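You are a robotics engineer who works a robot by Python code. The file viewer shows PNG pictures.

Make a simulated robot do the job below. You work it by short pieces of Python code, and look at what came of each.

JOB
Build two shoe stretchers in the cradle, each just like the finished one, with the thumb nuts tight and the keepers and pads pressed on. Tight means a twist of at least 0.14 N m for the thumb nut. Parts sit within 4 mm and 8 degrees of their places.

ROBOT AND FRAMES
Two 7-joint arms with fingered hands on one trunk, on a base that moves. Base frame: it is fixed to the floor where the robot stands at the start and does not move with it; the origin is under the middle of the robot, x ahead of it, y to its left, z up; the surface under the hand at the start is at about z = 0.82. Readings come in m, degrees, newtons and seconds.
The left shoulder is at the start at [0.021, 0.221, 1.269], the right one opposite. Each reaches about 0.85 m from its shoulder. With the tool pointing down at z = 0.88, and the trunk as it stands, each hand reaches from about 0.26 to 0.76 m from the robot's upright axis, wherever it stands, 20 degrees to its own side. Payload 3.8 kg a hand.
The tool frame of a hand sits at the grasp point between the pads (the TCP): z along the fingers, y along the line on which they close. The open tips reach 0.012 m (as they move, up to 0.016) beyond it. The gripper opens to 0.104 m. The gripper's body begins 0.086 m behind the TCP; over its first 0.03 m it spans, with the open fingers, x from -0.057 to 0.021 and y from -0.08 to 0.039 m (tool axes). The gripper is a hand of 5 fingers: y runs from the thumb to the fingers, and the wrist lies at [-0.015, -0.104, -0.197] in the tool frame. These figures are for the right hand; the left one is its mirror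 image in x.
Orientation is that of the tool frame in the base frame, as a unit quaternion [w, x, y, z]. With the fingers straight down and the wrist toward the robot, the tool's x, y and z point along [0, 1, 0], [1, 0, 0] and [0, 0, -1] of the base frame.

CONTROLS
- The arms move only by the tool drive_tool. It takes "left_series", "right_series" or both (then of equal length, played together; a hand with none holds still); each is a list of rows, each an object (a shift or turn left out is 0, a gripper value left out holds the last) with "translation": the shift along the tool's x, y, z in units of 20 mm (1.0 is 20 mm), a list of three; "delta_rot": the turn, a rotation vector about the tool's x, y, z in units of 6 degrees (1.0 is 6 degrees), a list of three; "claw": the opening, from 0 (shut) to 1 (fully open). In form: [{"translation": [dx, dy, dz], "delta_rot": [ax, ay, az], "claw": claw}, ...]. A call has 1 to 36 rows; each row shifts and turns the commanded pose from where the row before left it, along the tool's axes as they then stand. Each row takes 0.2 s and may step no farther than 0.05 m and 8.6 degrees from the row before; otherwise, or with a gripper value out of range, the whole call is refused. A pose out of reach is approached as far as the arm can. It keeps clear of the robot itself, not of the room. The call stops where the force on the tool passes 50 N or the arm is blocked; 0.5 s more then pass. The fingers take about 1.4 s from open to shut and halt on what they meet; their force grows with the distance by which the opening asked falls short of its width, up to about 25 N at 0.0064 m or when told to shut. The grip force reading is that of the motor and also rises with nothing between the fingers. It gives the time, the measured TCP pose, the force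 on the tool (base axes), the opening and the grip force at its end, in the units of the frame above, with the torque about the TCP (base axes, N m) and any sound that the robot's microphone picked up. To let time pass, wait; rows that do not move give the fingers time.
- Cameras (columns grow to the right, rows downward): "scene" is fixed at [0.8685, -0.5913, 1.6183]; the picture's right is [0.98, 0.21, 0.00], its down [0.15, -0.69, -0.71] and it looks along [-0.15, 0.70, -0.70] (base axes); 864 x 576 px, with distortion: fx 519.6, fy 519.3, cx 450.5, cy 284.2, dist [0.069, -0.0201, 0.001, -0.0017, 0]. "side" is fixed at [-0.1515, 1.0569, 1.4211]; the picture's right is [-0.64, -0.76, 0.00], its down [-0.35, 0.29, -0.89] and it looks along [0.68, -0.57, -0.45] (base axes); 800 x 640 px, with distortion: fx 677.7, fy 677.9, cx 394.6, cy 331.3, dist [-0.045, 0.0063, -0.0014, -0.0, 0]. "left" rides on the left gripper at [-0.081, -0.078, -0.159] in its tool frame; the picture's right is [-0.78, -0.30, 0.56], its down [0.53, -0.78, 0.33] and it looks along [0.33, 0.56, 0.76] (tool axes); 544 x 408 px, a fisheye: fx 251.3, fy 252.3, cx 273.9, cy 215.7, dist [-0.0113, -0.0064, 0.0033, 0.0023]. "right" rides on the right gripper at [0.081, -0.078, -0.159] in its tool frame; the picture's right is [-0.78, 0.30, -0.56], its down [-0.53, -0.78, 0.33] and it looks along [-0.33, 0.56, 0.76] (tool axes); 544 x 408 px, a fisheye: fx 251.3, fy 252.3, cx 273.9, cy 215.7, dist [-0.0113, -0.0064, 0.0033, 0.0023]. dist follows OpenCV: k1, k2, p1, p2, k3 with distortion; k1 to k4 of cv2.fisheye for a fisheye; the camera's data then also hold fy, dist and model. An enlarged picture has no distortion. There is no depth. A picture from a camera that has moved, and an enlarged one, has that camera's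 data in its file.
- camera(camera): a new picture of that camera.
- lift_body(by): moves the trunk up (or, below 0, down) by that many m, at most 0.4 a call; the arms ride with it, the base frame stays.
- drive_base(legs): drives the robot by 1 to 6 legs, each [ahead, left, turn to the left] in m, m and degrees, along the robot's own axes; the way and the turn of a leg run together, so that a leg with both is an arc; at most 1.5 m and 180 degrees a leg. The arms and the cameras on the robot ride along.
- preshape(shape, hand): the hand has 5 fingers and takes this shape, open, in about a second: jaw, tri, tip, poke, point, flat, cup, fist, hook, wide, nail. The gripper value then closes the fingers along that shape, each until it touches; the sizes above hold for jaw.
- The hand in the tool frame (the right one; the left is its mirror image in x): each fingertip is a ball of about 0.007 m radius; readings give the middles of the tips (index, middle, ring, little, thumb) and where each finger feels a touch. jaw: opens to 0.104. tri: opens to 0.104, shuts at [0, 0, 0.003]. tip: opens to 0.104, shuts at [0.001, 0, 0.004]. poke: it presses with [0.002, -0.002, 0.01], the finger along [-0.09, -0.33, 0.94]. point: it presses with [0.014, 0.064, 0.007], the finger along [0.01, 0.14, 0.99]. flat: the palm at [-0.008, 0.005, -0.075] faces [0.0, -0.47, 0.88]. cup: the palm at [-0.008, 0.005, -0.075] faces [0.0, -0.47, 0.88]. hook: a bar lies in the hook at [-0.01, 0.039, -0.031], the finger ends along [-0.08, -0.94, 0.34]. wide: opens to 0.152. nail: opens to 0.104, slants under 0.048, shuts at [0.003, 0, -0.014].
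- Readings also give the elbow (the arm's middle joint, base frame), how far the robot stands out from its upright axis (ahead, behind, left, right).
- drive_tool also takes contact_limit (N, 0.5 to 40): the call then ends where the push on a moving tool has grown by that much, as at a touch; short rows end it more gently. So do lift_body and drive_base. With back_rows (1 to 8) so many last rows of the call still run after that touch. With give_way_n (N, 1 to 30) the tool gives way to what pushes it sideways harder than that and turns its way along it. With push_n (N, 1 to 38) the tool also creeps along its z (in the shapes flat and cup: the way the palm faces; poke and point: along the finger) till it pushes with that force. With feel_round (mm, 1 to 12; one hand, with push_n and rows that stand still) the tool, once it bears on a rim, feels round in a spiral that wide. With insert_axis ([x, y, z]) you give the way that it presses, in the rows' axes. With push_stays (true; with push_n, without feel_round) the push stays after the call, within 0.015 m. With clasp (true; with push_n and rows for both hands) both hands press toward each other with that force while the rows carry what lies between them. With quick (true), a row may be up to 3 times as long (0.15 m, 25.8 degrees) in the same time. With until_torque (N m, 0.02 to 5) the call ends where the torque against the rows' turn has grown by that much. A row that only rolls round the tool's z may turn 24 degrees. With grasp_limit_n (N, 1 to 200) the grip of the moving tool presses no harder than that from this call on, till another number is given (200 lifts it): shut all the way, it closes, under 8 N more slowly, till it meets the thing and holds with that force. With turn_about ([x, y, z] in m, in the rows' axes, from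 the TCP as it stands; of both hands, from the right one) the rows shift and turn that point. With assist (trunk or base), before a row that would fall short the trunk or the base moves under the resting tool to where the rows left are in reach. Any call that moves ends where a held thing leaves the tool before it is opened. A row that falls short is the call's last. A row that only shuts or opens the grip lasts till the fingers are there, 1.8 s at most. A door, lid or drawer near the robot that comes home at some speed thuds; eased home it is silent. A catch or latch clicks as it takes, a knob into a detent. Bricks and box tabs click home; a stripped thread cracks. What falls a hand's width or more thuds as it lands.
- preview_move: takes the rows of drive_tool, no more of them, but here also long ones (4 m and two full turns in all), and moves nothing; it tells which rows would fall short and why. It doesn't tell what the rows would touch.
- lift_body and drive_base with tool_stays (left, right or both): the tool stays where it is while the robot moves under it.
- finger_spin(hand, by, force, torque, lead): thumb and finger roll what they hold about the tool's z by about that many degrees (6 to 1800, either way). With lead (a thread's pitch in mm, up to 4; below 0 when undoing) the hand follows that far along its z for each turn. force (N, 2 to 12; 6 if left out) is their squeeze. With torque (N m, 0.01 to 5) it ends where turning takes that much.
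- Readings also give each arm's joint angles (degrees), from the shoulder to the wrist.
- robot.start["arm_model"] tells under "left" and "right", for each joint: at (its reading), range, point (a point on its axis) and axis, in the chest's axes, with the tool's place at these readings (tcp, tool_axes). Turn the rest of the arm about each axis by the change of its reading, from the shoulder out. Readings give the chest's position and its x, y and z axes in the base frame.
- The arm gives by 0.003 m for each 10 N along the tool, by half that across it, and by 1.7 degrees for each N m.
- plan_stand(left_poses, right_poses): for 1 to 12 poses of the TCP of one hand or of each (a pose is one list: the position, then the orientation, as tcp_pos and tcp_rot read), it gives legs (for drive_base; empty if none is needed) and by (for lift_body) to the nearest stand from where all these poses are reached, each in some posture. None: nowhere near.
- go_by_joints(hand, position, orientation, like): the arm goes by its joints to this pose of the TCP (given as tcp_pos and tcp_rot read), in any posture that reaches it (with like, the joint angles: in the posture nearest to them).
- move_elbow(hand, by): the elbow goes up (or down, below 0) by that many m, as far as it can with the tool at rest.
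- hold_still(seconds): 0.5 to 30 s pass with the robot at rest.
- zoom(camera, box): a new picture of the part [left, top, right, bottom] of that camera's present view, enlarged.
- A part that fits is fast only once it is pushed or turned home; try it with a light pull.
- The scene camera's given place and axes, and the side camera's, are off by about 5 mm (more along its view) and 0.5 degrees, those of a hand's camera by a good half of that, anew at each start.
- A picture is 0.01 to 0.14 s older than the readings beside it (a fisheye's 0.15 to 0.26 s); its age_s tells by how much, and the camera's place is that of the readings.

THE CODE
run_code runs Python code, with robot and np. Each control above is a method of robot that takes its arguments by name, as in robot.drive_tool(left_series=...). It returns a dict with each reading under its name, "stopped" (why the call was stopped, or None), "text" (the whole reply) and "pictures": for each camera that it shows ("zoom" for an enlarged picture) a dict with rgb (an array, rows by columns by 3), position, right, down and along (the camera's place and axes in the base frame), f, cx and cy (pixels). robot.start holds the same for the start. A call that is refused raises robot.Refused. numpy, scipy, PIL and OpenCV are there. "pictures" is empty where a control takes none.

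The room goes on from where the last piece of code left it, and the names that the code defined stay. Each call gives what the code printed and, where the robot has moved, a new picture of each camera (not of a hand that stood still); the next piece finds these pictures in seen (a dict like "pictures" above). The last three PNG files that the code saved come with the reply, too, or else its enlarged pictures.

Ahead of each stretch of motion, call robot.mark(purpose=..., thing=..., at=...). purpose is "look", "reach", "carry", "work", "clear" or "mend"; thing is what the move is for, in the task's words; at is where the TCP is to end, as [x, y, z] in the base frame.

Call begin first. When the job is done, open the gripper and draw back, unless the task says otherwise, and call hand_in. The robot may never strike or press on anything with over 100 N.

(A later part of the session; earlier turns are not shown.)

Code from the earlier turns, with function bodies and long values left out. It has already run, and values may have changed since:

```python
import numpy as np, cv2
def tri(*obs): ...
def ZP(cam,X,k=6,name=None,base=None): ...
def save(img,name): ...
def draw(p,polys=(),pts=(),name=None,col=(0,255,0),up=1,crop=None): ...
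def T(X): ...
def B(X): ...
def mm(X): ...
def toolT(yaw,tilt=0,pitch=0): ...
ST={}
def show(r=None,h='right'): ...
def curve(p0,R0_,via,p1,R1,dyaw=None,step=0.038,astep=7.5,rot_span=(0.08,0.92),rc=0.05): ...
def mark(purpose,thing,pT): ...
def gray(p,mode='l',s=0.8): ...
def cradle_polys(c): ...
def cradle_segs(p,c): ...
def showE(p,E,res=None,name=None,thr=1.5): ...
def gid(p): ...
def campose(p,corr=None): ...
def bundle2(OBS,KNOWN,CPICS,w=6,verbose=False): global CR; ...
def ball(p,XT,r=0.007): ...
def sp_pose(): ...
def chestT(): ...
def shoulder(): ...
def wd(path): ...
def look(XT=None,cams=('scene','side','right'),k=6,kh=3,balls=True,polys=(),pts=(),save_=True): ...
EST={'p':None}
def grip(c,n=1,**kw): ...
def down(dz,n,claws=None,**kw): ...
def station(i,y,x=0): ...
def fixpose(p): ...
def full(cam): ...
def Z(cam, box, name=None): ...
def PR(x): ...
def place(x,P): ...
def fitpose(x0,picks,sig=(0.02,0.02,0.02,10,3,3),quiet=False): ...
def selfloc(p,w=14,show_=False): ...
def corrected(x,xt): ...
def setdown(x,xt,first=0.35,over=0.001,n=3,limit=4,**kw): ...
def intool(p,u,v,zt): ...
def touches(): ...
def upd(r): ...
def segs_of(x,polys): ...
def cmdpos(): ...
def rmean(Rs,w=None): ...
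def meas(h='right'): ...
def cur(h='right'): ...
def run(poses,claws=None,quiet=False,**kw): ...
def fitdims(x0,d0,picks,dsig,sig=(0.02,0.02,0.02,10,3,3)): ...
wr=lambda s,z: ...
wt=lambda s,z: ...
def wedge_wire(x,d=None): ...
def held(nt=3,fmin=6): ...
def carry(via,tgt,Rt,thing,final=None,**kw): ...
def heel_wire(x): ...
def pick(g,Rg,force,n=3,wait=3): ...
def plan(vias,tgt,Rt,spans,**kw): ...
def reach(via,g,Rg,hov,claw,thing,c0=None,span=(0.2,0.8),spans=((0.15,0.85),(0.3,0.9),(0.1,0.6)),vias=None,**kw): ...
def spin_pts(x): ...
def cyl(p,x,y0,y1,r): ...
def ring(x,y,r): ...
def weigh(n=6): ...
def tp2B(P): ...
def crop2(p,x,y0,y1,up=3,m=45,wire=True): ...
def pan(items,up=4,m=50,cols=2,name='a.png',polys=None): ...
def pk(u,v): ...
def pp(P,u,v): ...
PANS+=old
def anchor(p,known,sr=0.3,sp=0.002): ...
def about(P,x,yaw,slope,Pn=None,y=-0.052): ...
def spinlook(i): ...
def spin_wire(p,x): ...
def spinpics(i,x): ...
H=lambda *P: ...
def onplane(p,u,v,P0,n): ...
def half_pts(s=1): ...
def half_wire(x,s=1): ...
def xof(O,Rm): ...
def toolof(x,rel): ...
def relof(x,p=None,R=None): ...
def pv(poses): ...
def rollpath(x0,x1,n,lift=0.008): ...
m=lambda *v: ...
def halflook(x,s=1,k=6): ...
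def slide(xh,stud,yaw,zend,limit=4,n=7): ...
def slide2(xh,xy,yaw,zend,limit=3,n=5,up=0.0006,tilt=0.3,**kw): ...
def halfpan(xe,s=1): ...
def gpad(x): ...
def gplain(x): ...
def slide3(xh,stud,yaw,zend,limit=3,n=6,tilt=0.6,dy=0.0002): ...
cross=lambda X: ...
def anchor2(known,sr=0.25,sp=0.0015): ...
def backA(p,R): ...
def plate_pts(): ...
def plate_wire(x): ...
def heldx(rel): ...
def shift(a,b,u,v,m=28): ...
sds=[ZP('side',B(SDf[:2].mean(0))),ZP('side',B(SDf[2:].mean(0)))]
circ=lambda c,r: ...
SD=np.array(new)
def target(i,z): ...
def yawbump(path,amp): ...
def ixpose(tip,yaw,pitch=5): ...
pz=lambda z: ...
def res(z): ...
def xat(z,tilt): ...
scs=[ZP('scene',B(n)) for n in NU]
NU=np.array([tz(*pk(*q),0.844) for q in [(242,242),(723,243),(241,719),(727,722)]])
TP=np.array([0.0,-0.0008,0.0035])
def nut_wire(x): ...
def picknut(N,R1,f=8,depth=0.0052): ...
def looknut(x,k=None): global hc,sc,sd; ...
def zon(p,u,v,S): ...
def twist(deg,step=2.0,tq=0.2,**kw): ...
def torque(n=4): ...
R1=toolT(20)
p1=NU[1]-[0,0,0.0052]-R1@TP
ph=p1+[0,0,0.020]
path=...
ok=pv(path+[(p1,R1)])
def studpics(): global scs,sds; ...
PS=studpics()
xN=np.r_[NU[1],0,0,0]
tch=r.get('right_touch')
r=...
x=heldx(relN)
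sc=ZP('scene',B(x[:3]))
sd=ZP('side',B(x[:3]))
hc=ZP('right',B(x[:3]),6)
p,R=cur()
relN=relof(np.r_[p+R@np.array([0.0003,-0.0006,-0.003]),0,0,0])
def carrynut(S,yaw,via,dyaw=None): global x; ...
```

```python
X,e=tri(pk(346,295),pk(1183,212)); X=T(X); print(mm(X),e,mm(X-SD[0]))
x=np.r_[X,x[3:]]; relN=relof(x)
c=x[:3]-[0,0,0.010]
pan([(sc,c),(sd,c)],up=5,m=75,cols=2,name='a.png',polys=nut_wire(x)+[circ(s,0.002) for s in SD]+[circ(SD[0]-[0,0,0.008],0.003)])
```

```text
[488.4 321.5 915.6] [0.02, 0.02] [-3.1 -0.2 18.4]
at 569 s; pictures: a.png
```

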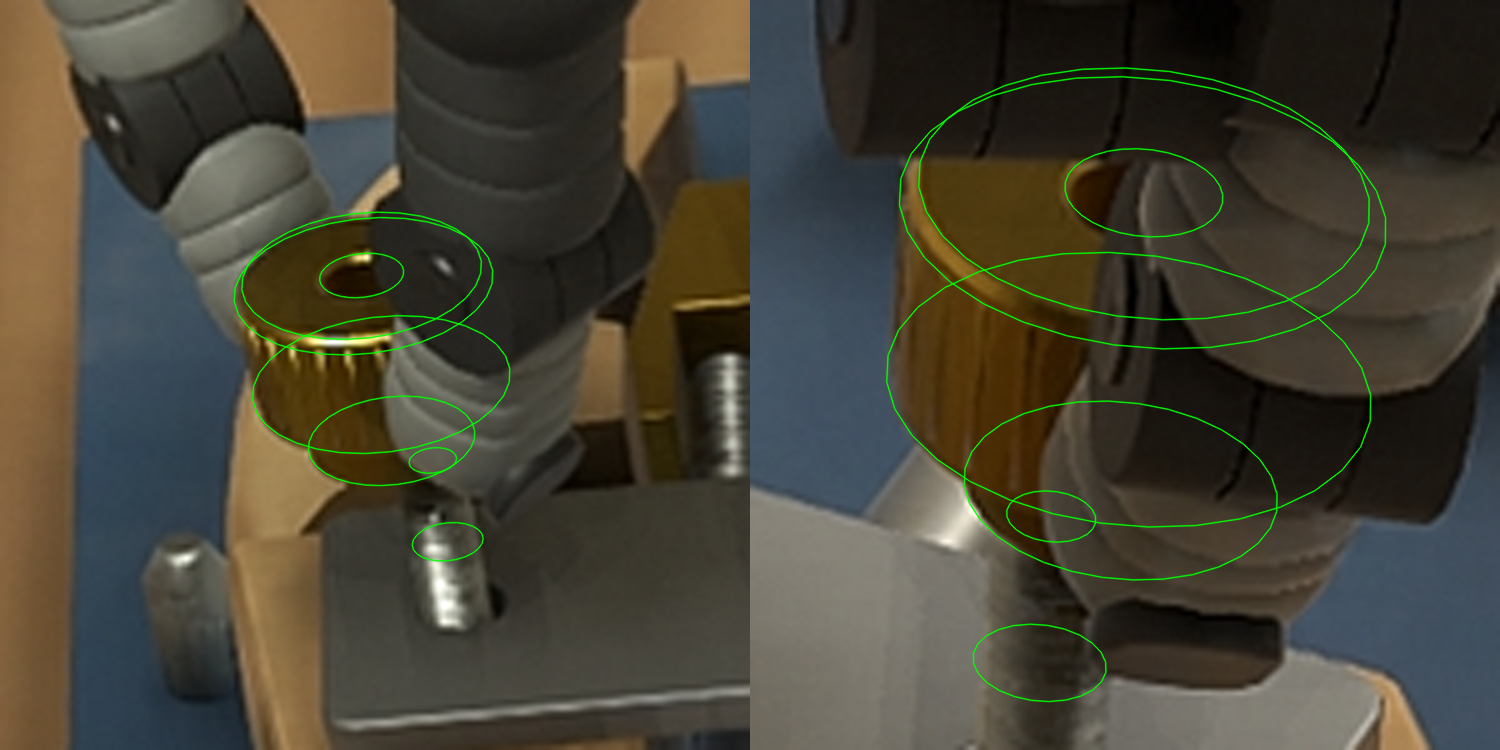

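```python
def lowernut(S):
    global x
    x=heldx(relN)
    zs=[x[2]-0.0004,0.9138,0.9115,0.909,0.9065,0.904,0.902,0.9005]
    r=run([toolof(np.r_[S[:2],z,x[3:]],relN) for z in zs],contact_limit=2.5)
    x=heldx(relN); print(mm(x[:3])); looknut(x); return r
r=lowernut(SD[0])
```

```text
t 570.5 stop: stopped in row 7 (right hand): the force on the tool changed by as much as was asked; the commanded pose now lies on the row's line, as far along as the tool got | tcp [492.  322.5 902.7] yaw 125.1 lean [-0.1  0.1] F [-0.2  0.7 -0.4] M [ 0.05  0.02 -0.02] w 0.0178 g 8.5
   q [-59.3, 133.5, 45.0, 97.1, 136.1, -32.1, -48.8] elbow [ 0.58  -0.05   1.246] chest z 1.1808
   > right_touch: [[0.001, 0.0097, 0.0041], -, -, -, [0.0001, -0.0104, 0.0022]]
   > right joints allow a turn about the tool's z of: [20.0, -40.0]
   > stopped in row 7 (right hand): the force on the tool changed by as much as was asked; the commanded pose now lies on the row's line, as far along as the tool got
[490.5 321.  904.7]
at 571 s; pictures: scene, right, side, a.png, b.png
```

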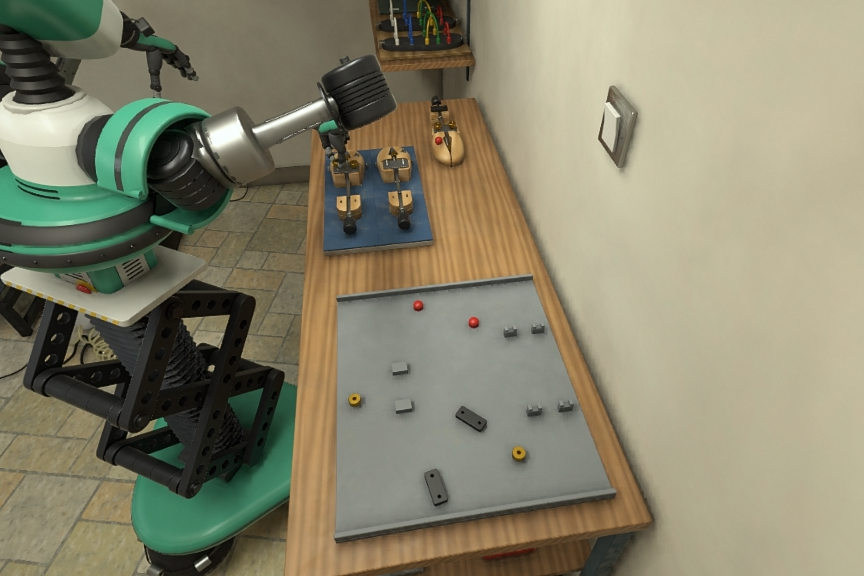

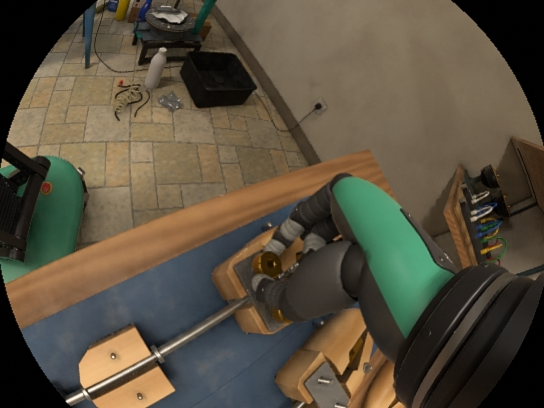

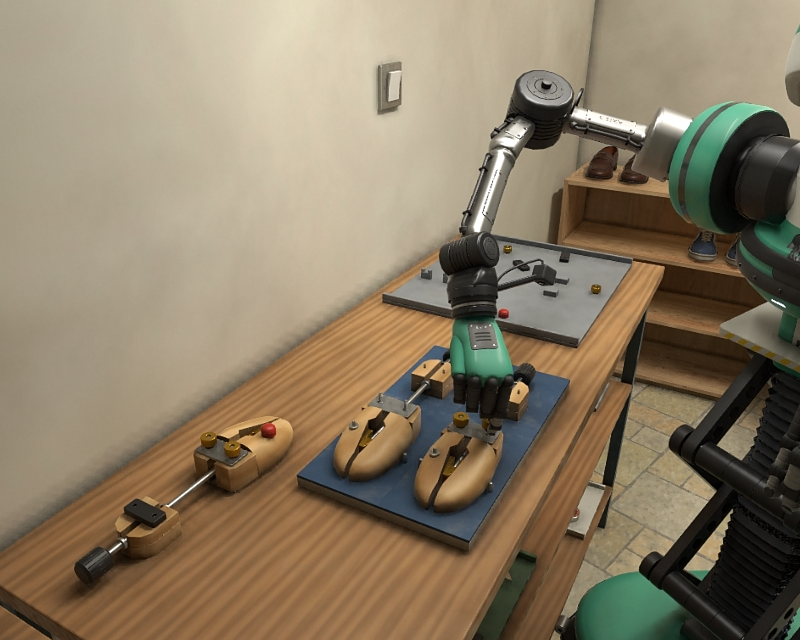

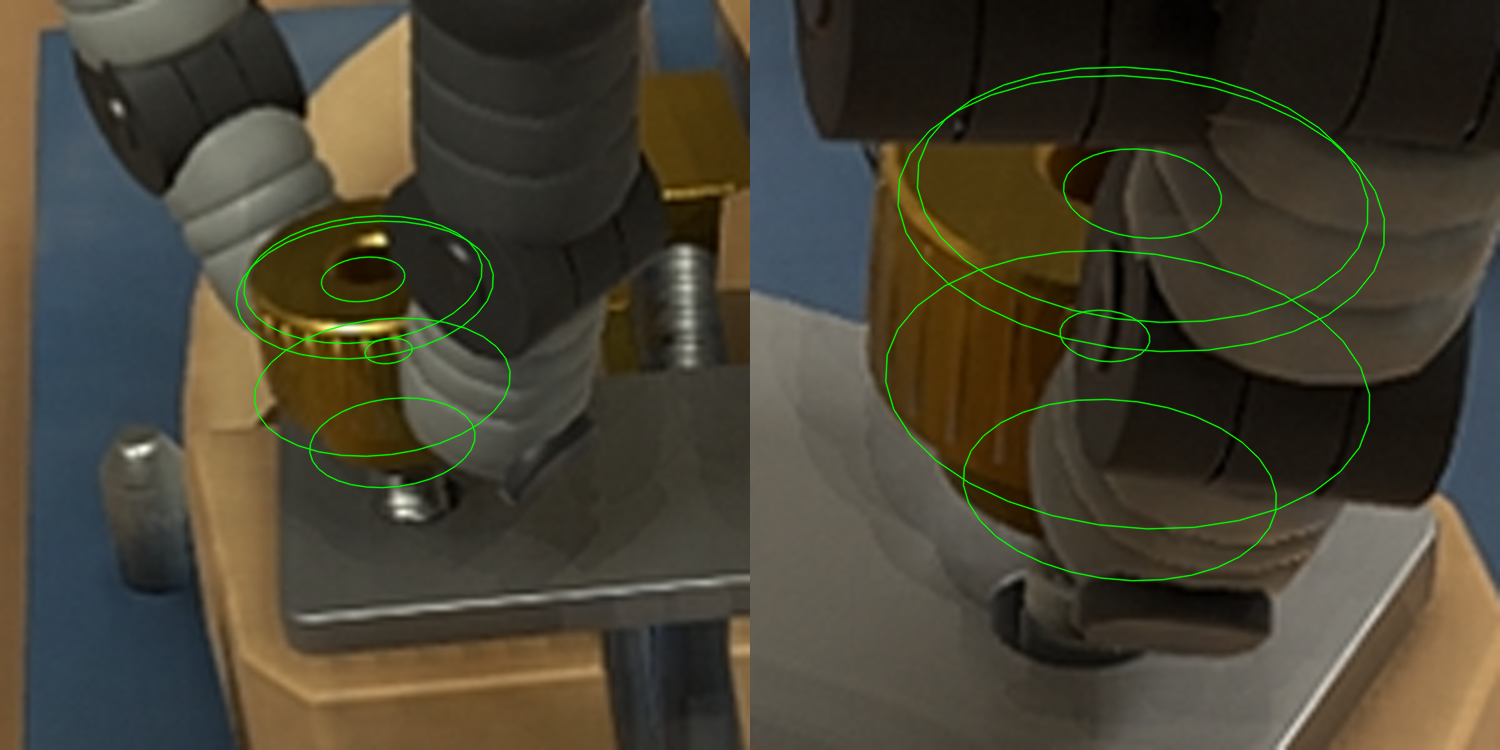

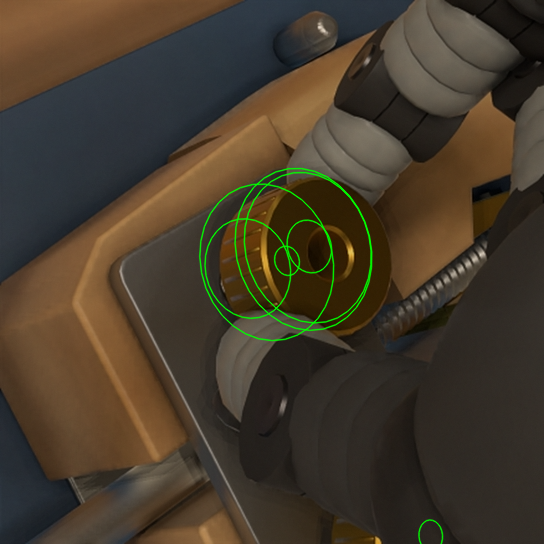

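```python
X,e=tri(pk(371,258),pk(1118,165)); X=T(X); print(mm(X),e,mm(X-SD[0]))
x=np.r_[X,x[3:]]; relN=relof(x)
r=run([toolof(np.r_[SD[0][:2],z,x[3:]],relN) for z in (X[2]-0.001,X[2]-0.0025,0.9025,0.9015,0.9005)],contact_limit=3.5)
x=heldx(relN); print(mm(x[:3])); looknut(x)
```

```text
[491.5 321.6 906.3] [0.03, 0.03] [ 0.  -0.1  9.1]
t 571.7 stop: None | tcp [492.1 322.6 897.4] yaw 125.1 lean [-0.1  0.1] F [-0.   1.3  0.4] M [0.01 0.01 0.  ] w 0.018 g 7.8
   q [-60.0, 133.6, 45.0, 96.9, 136.0, -31.6, -49.1] elbow [ 0.581 -0.049  1.244] chest z 1.1808
   > right_touch: [[0.0006, 0.0098, 0.0041], -, -, -, [0.001, -0.0106, 0.0027]]
   > right joints allow a turn about the tool's z of: [20.0, -40.0]
[491.6 321.7 901. ]
at 572 s; pictures: scene, right, side, a.png, b.png
```

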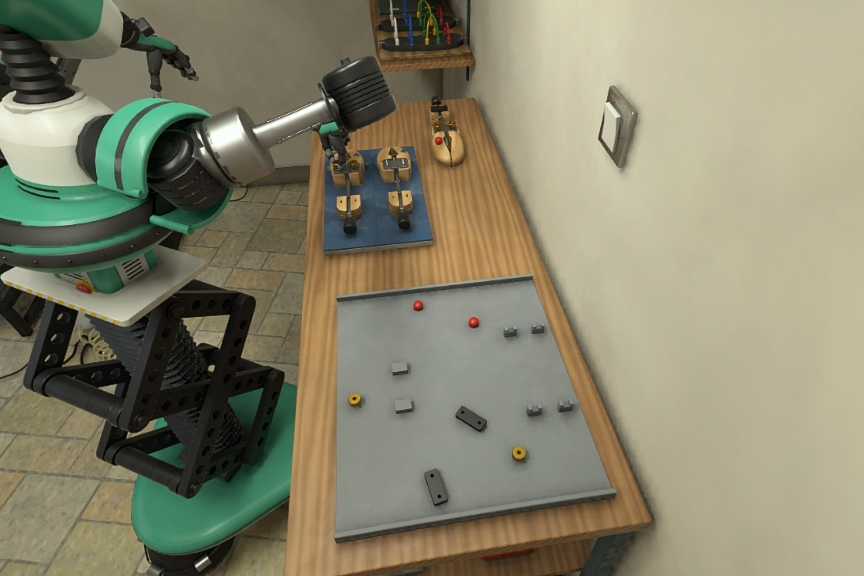

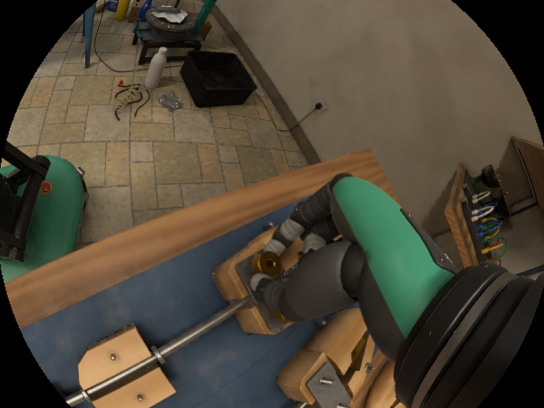

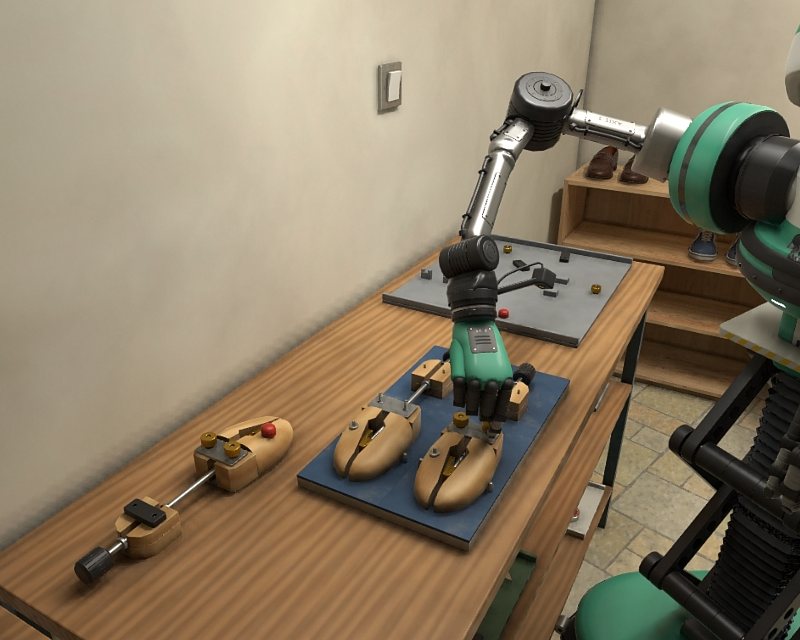

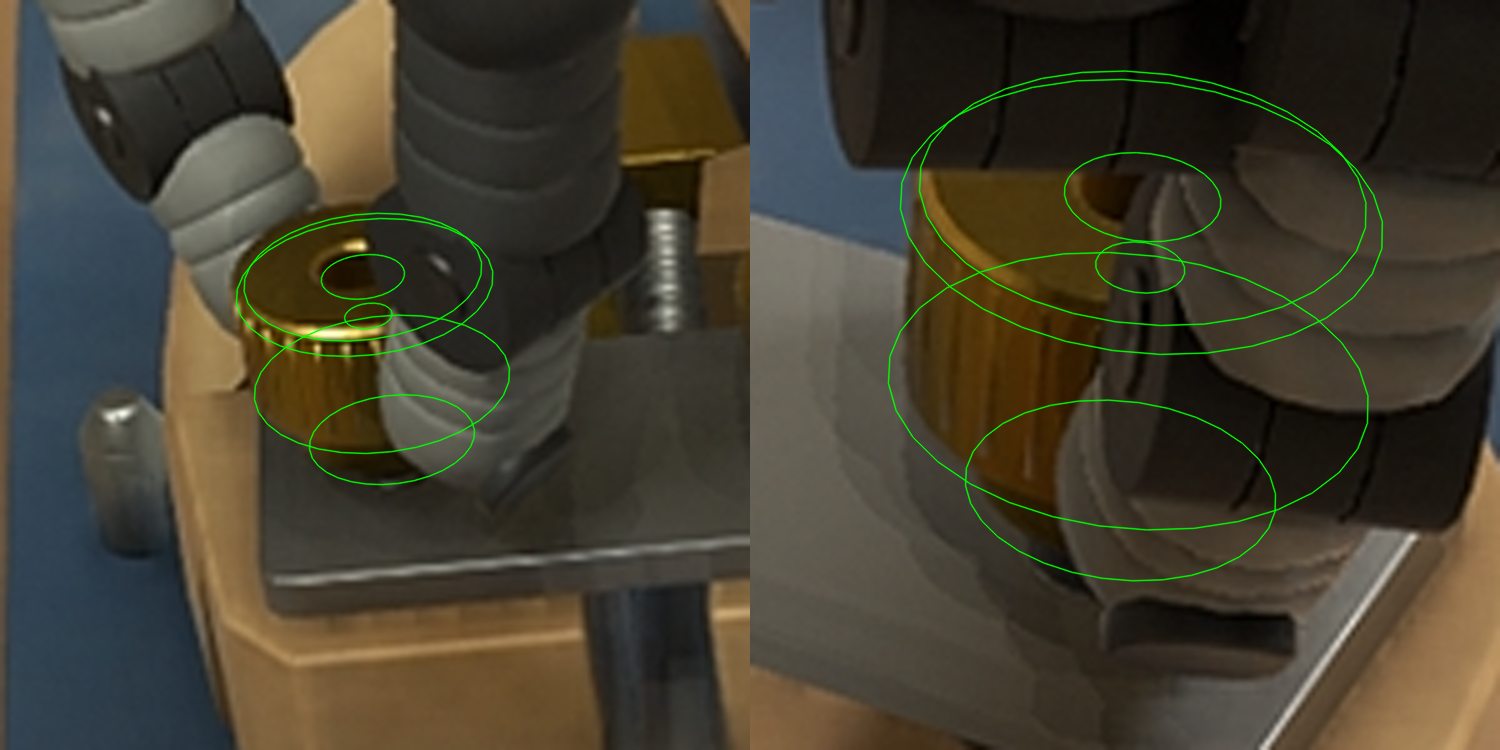

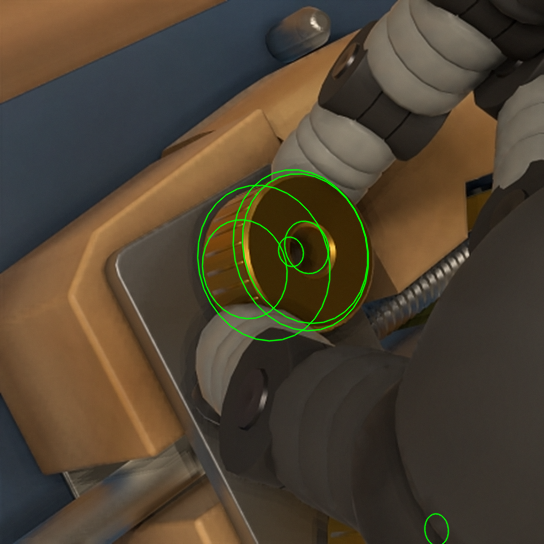

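```python
X,e=tri(pk(354,262),pk(1153,184)); X=T(X); print(mm(X),e)
mark('work','thumb nut',cur()[0]-[0,0,0.0013])
r=upd(robot.finger_spin(hand='right',by=900,force=6,lead=0.5)); EST['p']=None; EST['R']=None; show(r)
print(np.round(np.array(ST['right_fingertips'])*1000,1)[[0,4]])
x=np.r_[SD[0][:2],0.8983,0,0,0]; looknut(x)
```

```text
[491.1 322.2 902.1] [0.05, 0.05]
t 611.6 stop: None | tcp [491.8 321.7 896.3] yaw 125.2 lean [-0.1  0.3] F [ 0.1  0.5 -0.8] M [ 0.01 -0.01  0.  ] w 0.0256 g 0.0
   q [-60.4, 133.7, 45.1, 96.6, 136.0, -31.6, -49.2] elbow [ 0.584 -0.05   1.244] chest z 1.1808
   > fingers rolled: 899.0
   > strokes: 20
[[  6.7  17.8   4.1]
 [ -5.9 -19.    2.8]]
at 612 s; pictures: scene, right, side, a.png, b.png
```

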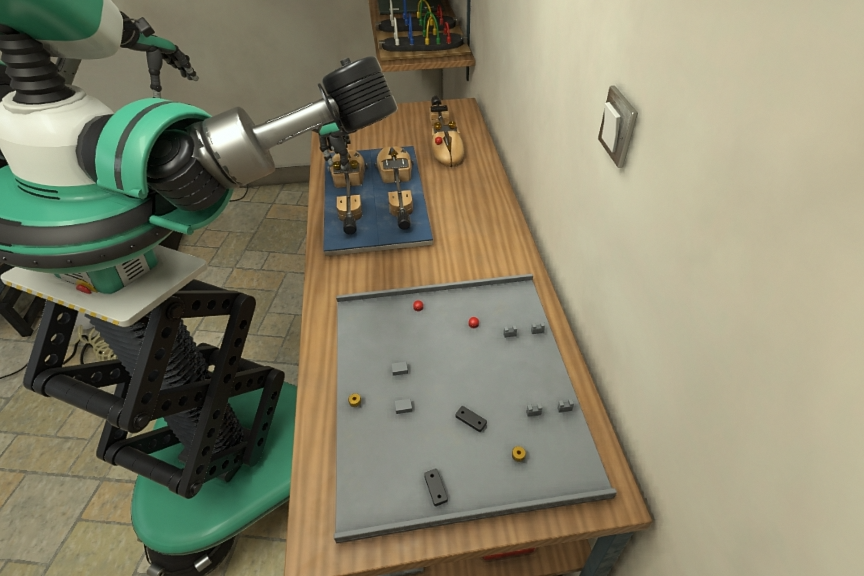

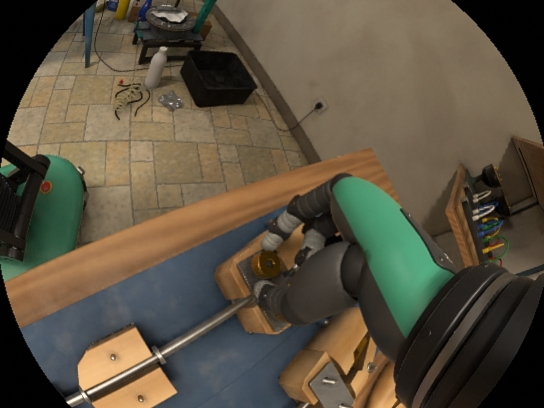

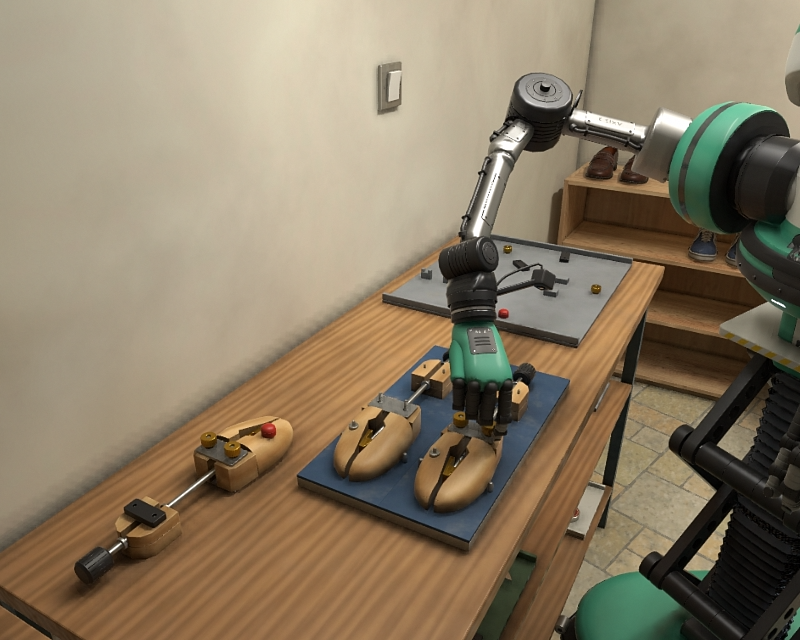

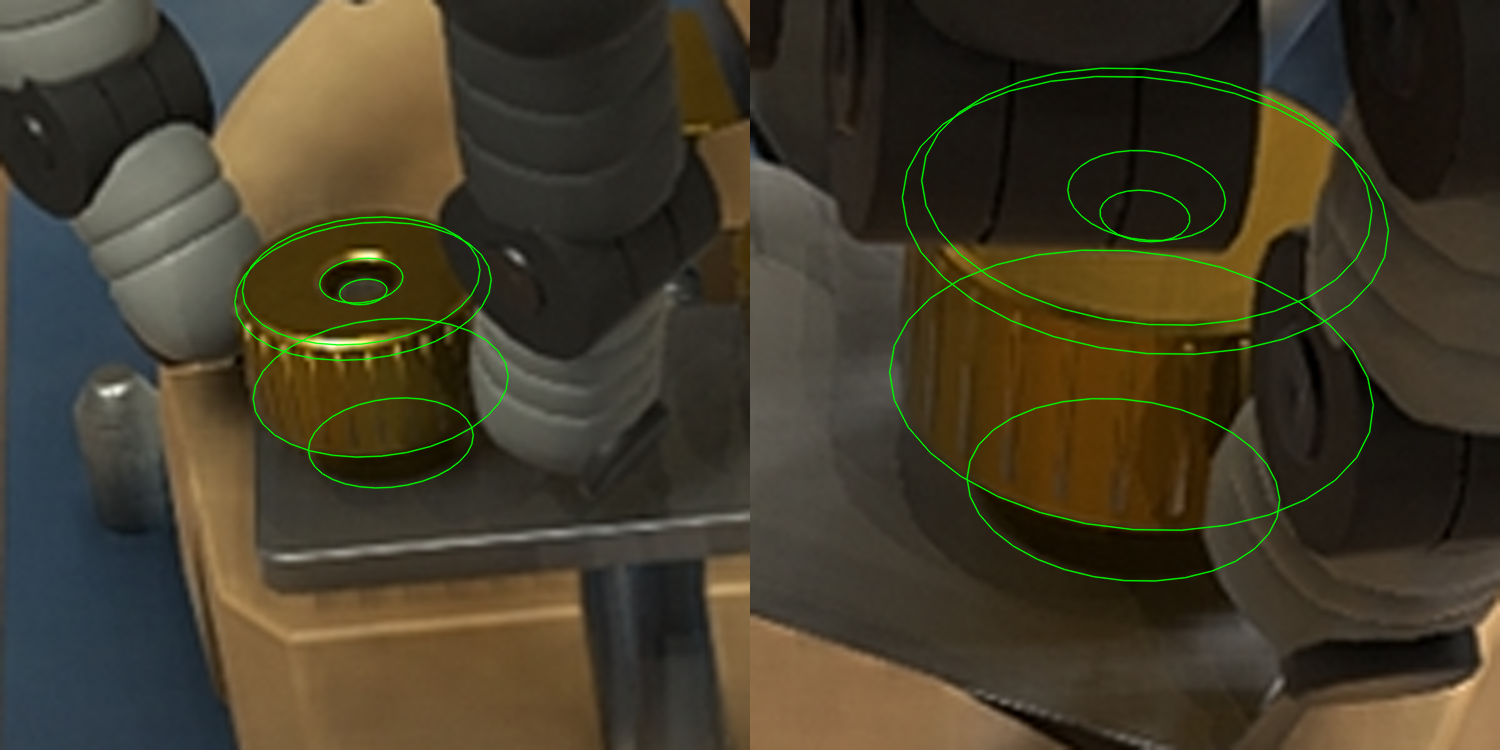

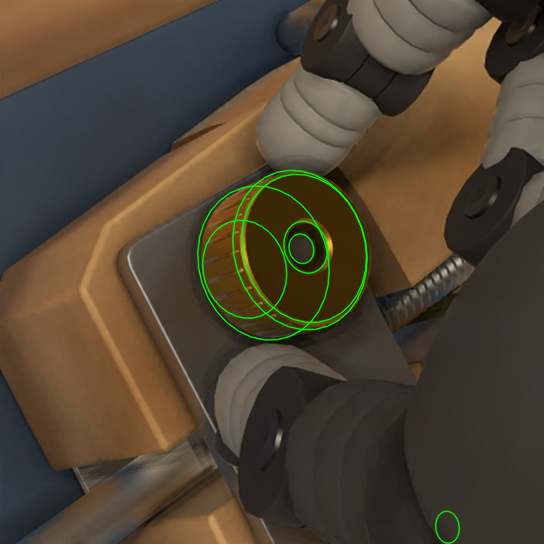

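```python
hcA=hc
r=upd(robot.finger_spin(hand='right',by=135,force=7)); EST['p']=None; EST['R']=None; show(r)
print(np.round(np.array(ST['right_fingertips'])*1000,1)[[0,4]])
x=np.r_[SD[0][:2],0.8983,0,0,0]; looknut(x)
pan([(hcA,x[:3]),(hc,x[:3])],up=7,m=50,cols=2,name='c.png')
```

```text
t 622.8 stop: None | tcp [491.8 321.7 896.3] yaw 125.2 lean [-0.1  0.3] F [-0.2 -0.9 -0.7] M [0.01 0.01 0.01] w 0.0226 g 0.0
   q [-60.4, 133.7, 45.1, 96.6, 136.0, -31.6, -49.2] elbow [ 0.584 -0.05   1.244] chest z 1.1808
   > right_mean force: [-0.25, 0.35, 0.17]
   > fingers rolled: 139.0
   > strokes: 4
[[  5.4  18.    3.7]
 [ -6.3 -18.7   3.2]]
at 623 s; pictures: scene, side, a.png, b.png, c.png
```

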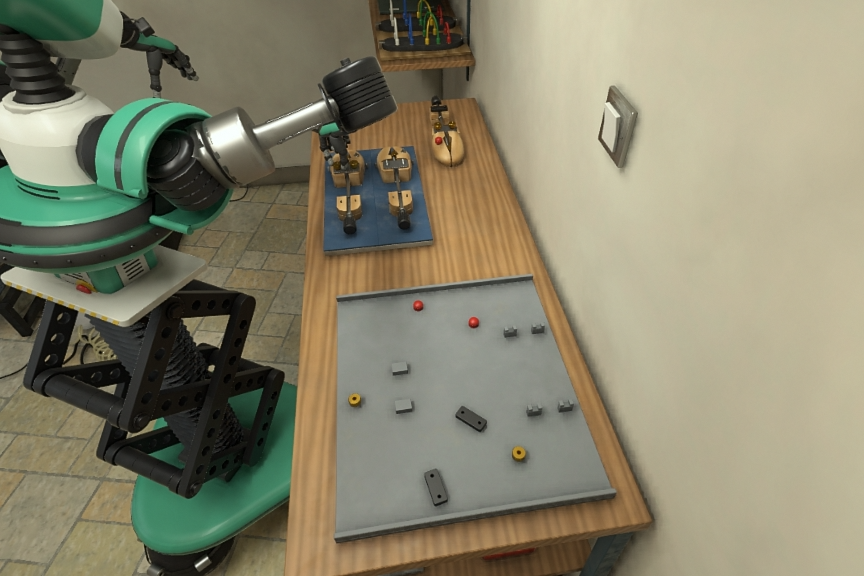

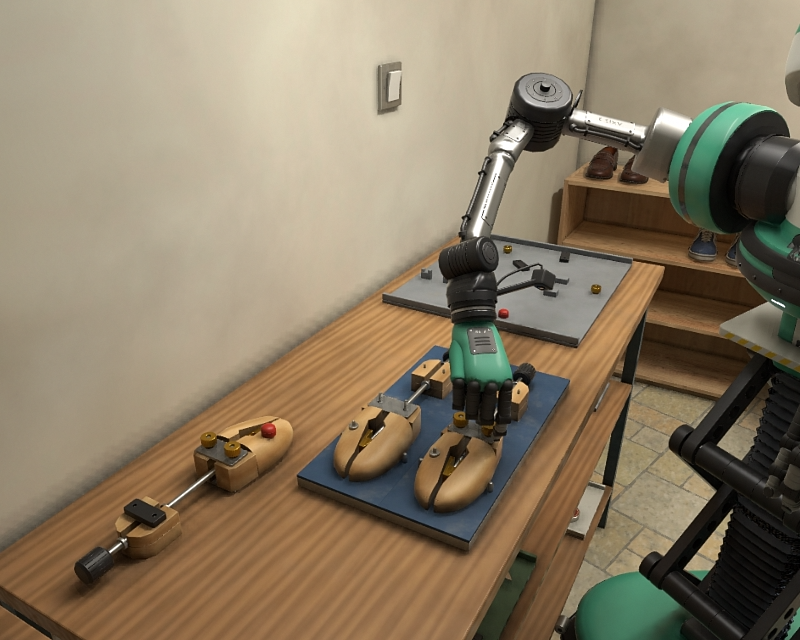

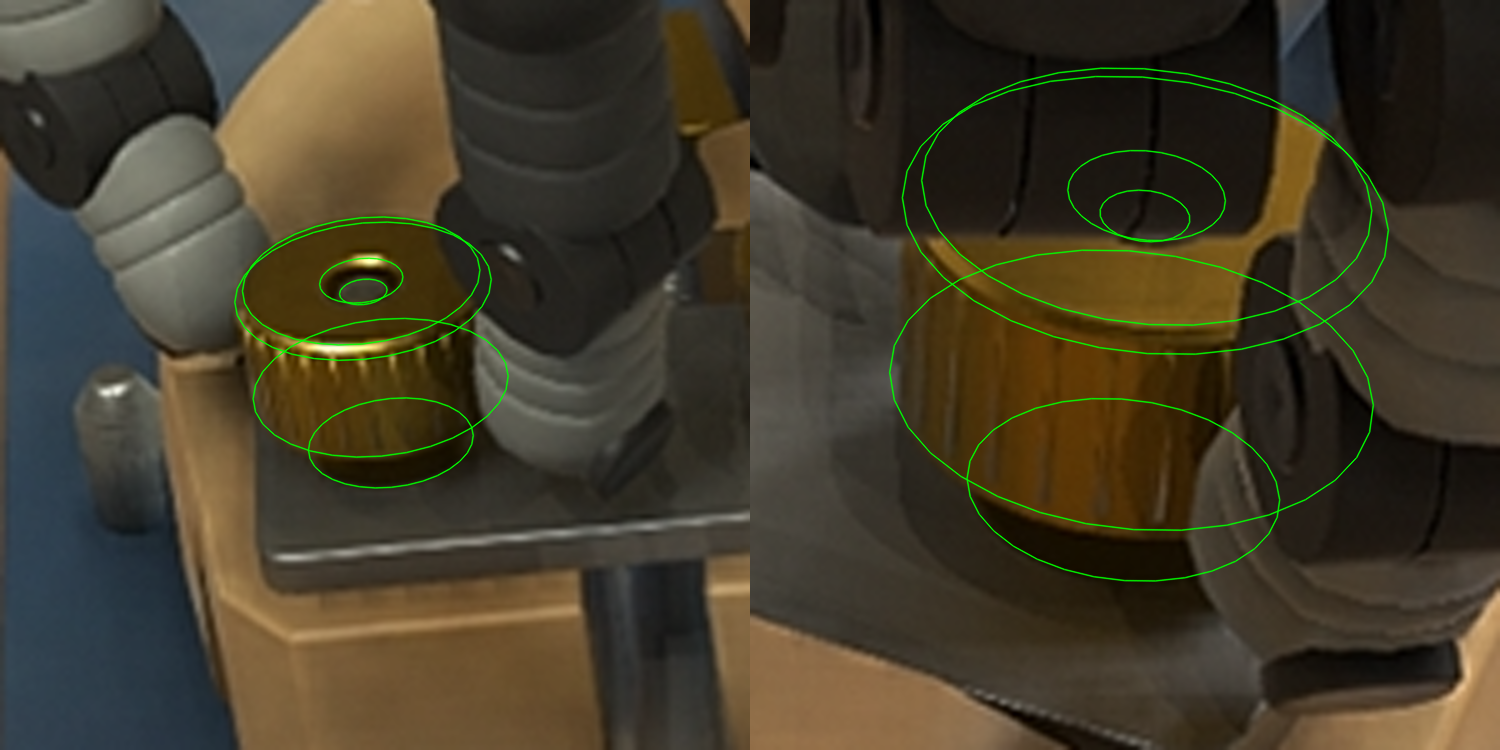

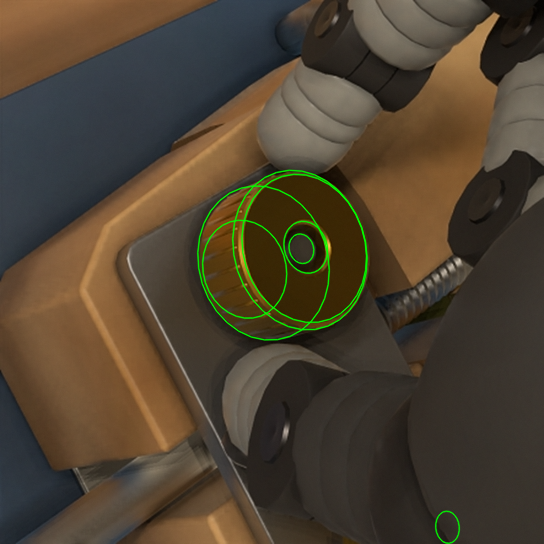

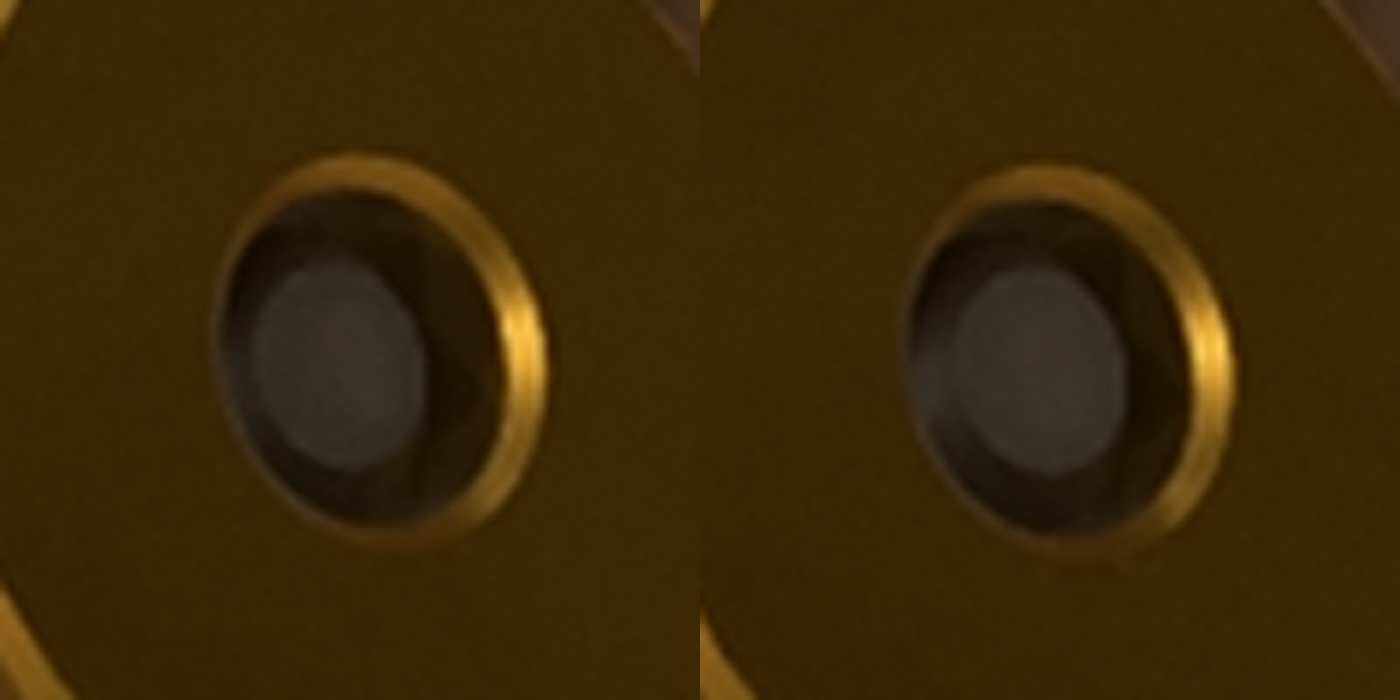

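```python
def gonut(N,yaw,via,do=True,dyaw=None):
    global R1
    p,R=cur(); R1=toolT(yaw); p1=N-[0,0,0.0052]-R1@TP; ph=p1+[0,0,0.020]
    q=p+[0,0,0.02]
    path=[(p+[0,0,0.007],R),(q,R)]+curve(q,R,[p+[0.008,-0.012,0.04]]+via+[[ph[0]+0.008,ph[1]+0.018,0.895]],ph,R1,dyaw=dyaw,step=0.045,rc=0.09)
    ok=pv(path+[(p1,R1)]); print(len(path),min(wd(path)),max(wd(path)))
    if ok and do:
        mark('reach','thumb nut',p1)
        n=len(path); r=run(path+[path[-1]]*2,[0.28,0.32]+[0.32]*n,grasp_limit_n=8)
        print(np.round(np.array(ST['right_fingertips'])*1000,1)[[0,4]])
        o=look(N,cams=('scene','side','right'),kh=4)
    return ok
for yaw in (125,100,70):
    print(yaw); gonut(NU[2],yaw,[[0.58,0.14,0.935],[0.64,-0.08,0.925]],do=False)
```

```text
125
preview(25): every row is in reach
23 0.39 0.46
100
preview(25): every row is in reach
23 0.37 0.46
70
preview(25): every row is in reach
23 0.34 0.46
at 623 s; pictures: scene, side
```

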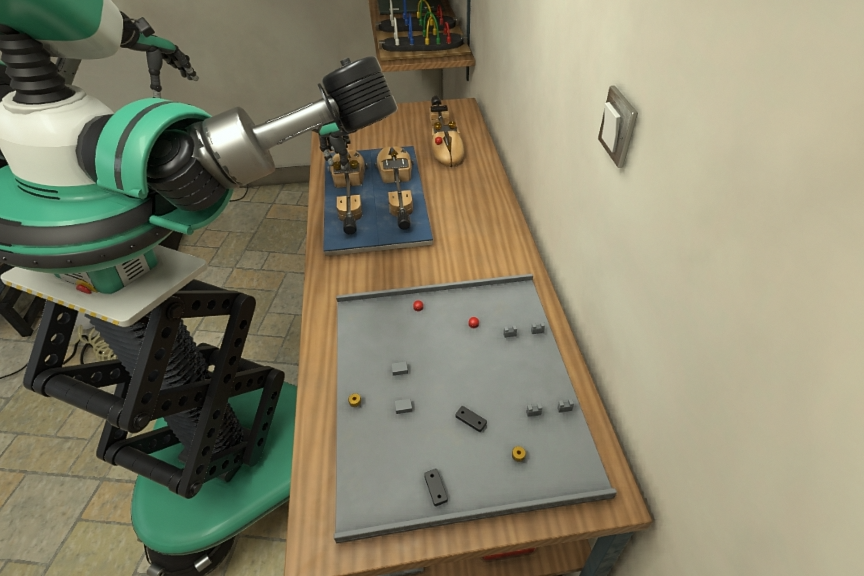

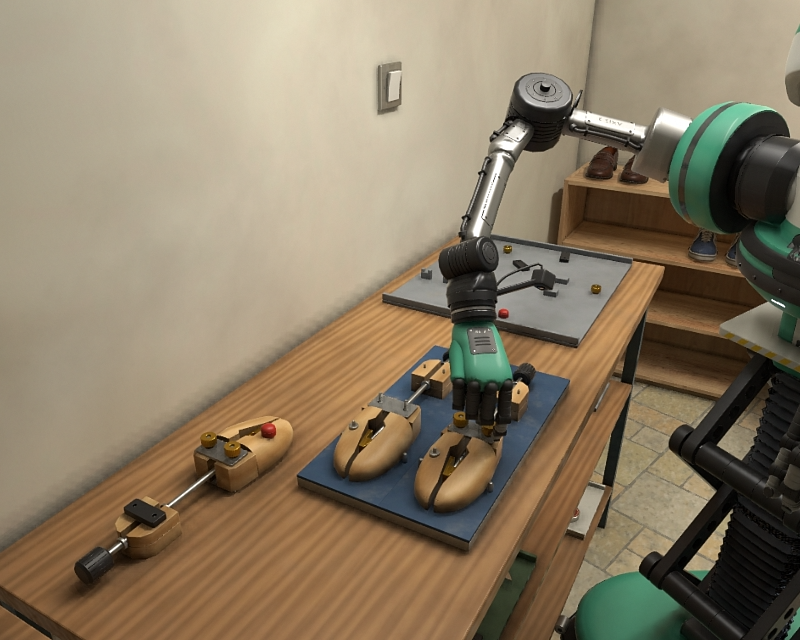

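```python
ok=gonut(NU[2],122,[[0.575,-0.02,0.93]])
if not ok: gonut(NU[2],122,[[0.58,0.14,0.935],[0.62,-0.08,0.925]])
```

```text
preview(24): every row is in reach
22 0.34 0.46
t 627.7 stop: None | tcp [ 507.8 -349.   863.4] yaw 121.9 lean [-0.  -0.1] F [0.3 0.7 0.2] M [0.01 0.01 0.01] w 0.0309 g 0.0
   q [-57.6, 12.0, 81.5, 104.3, 96.9, -114.0, -118.1] elbow [ 0.252 -0.379  1.05 ] chest z 1.1835
   > right_mean force: [0.29, 0.0, -0.04]
   > right joints allow a turn about the tool's z of: [80.0, -20.0]
[[  0.2  23.8   3.2]
 [  0.5 -25.    2.9]]
at 628 s; pictures: scene, right, side, a.png, b.png, c.png
```

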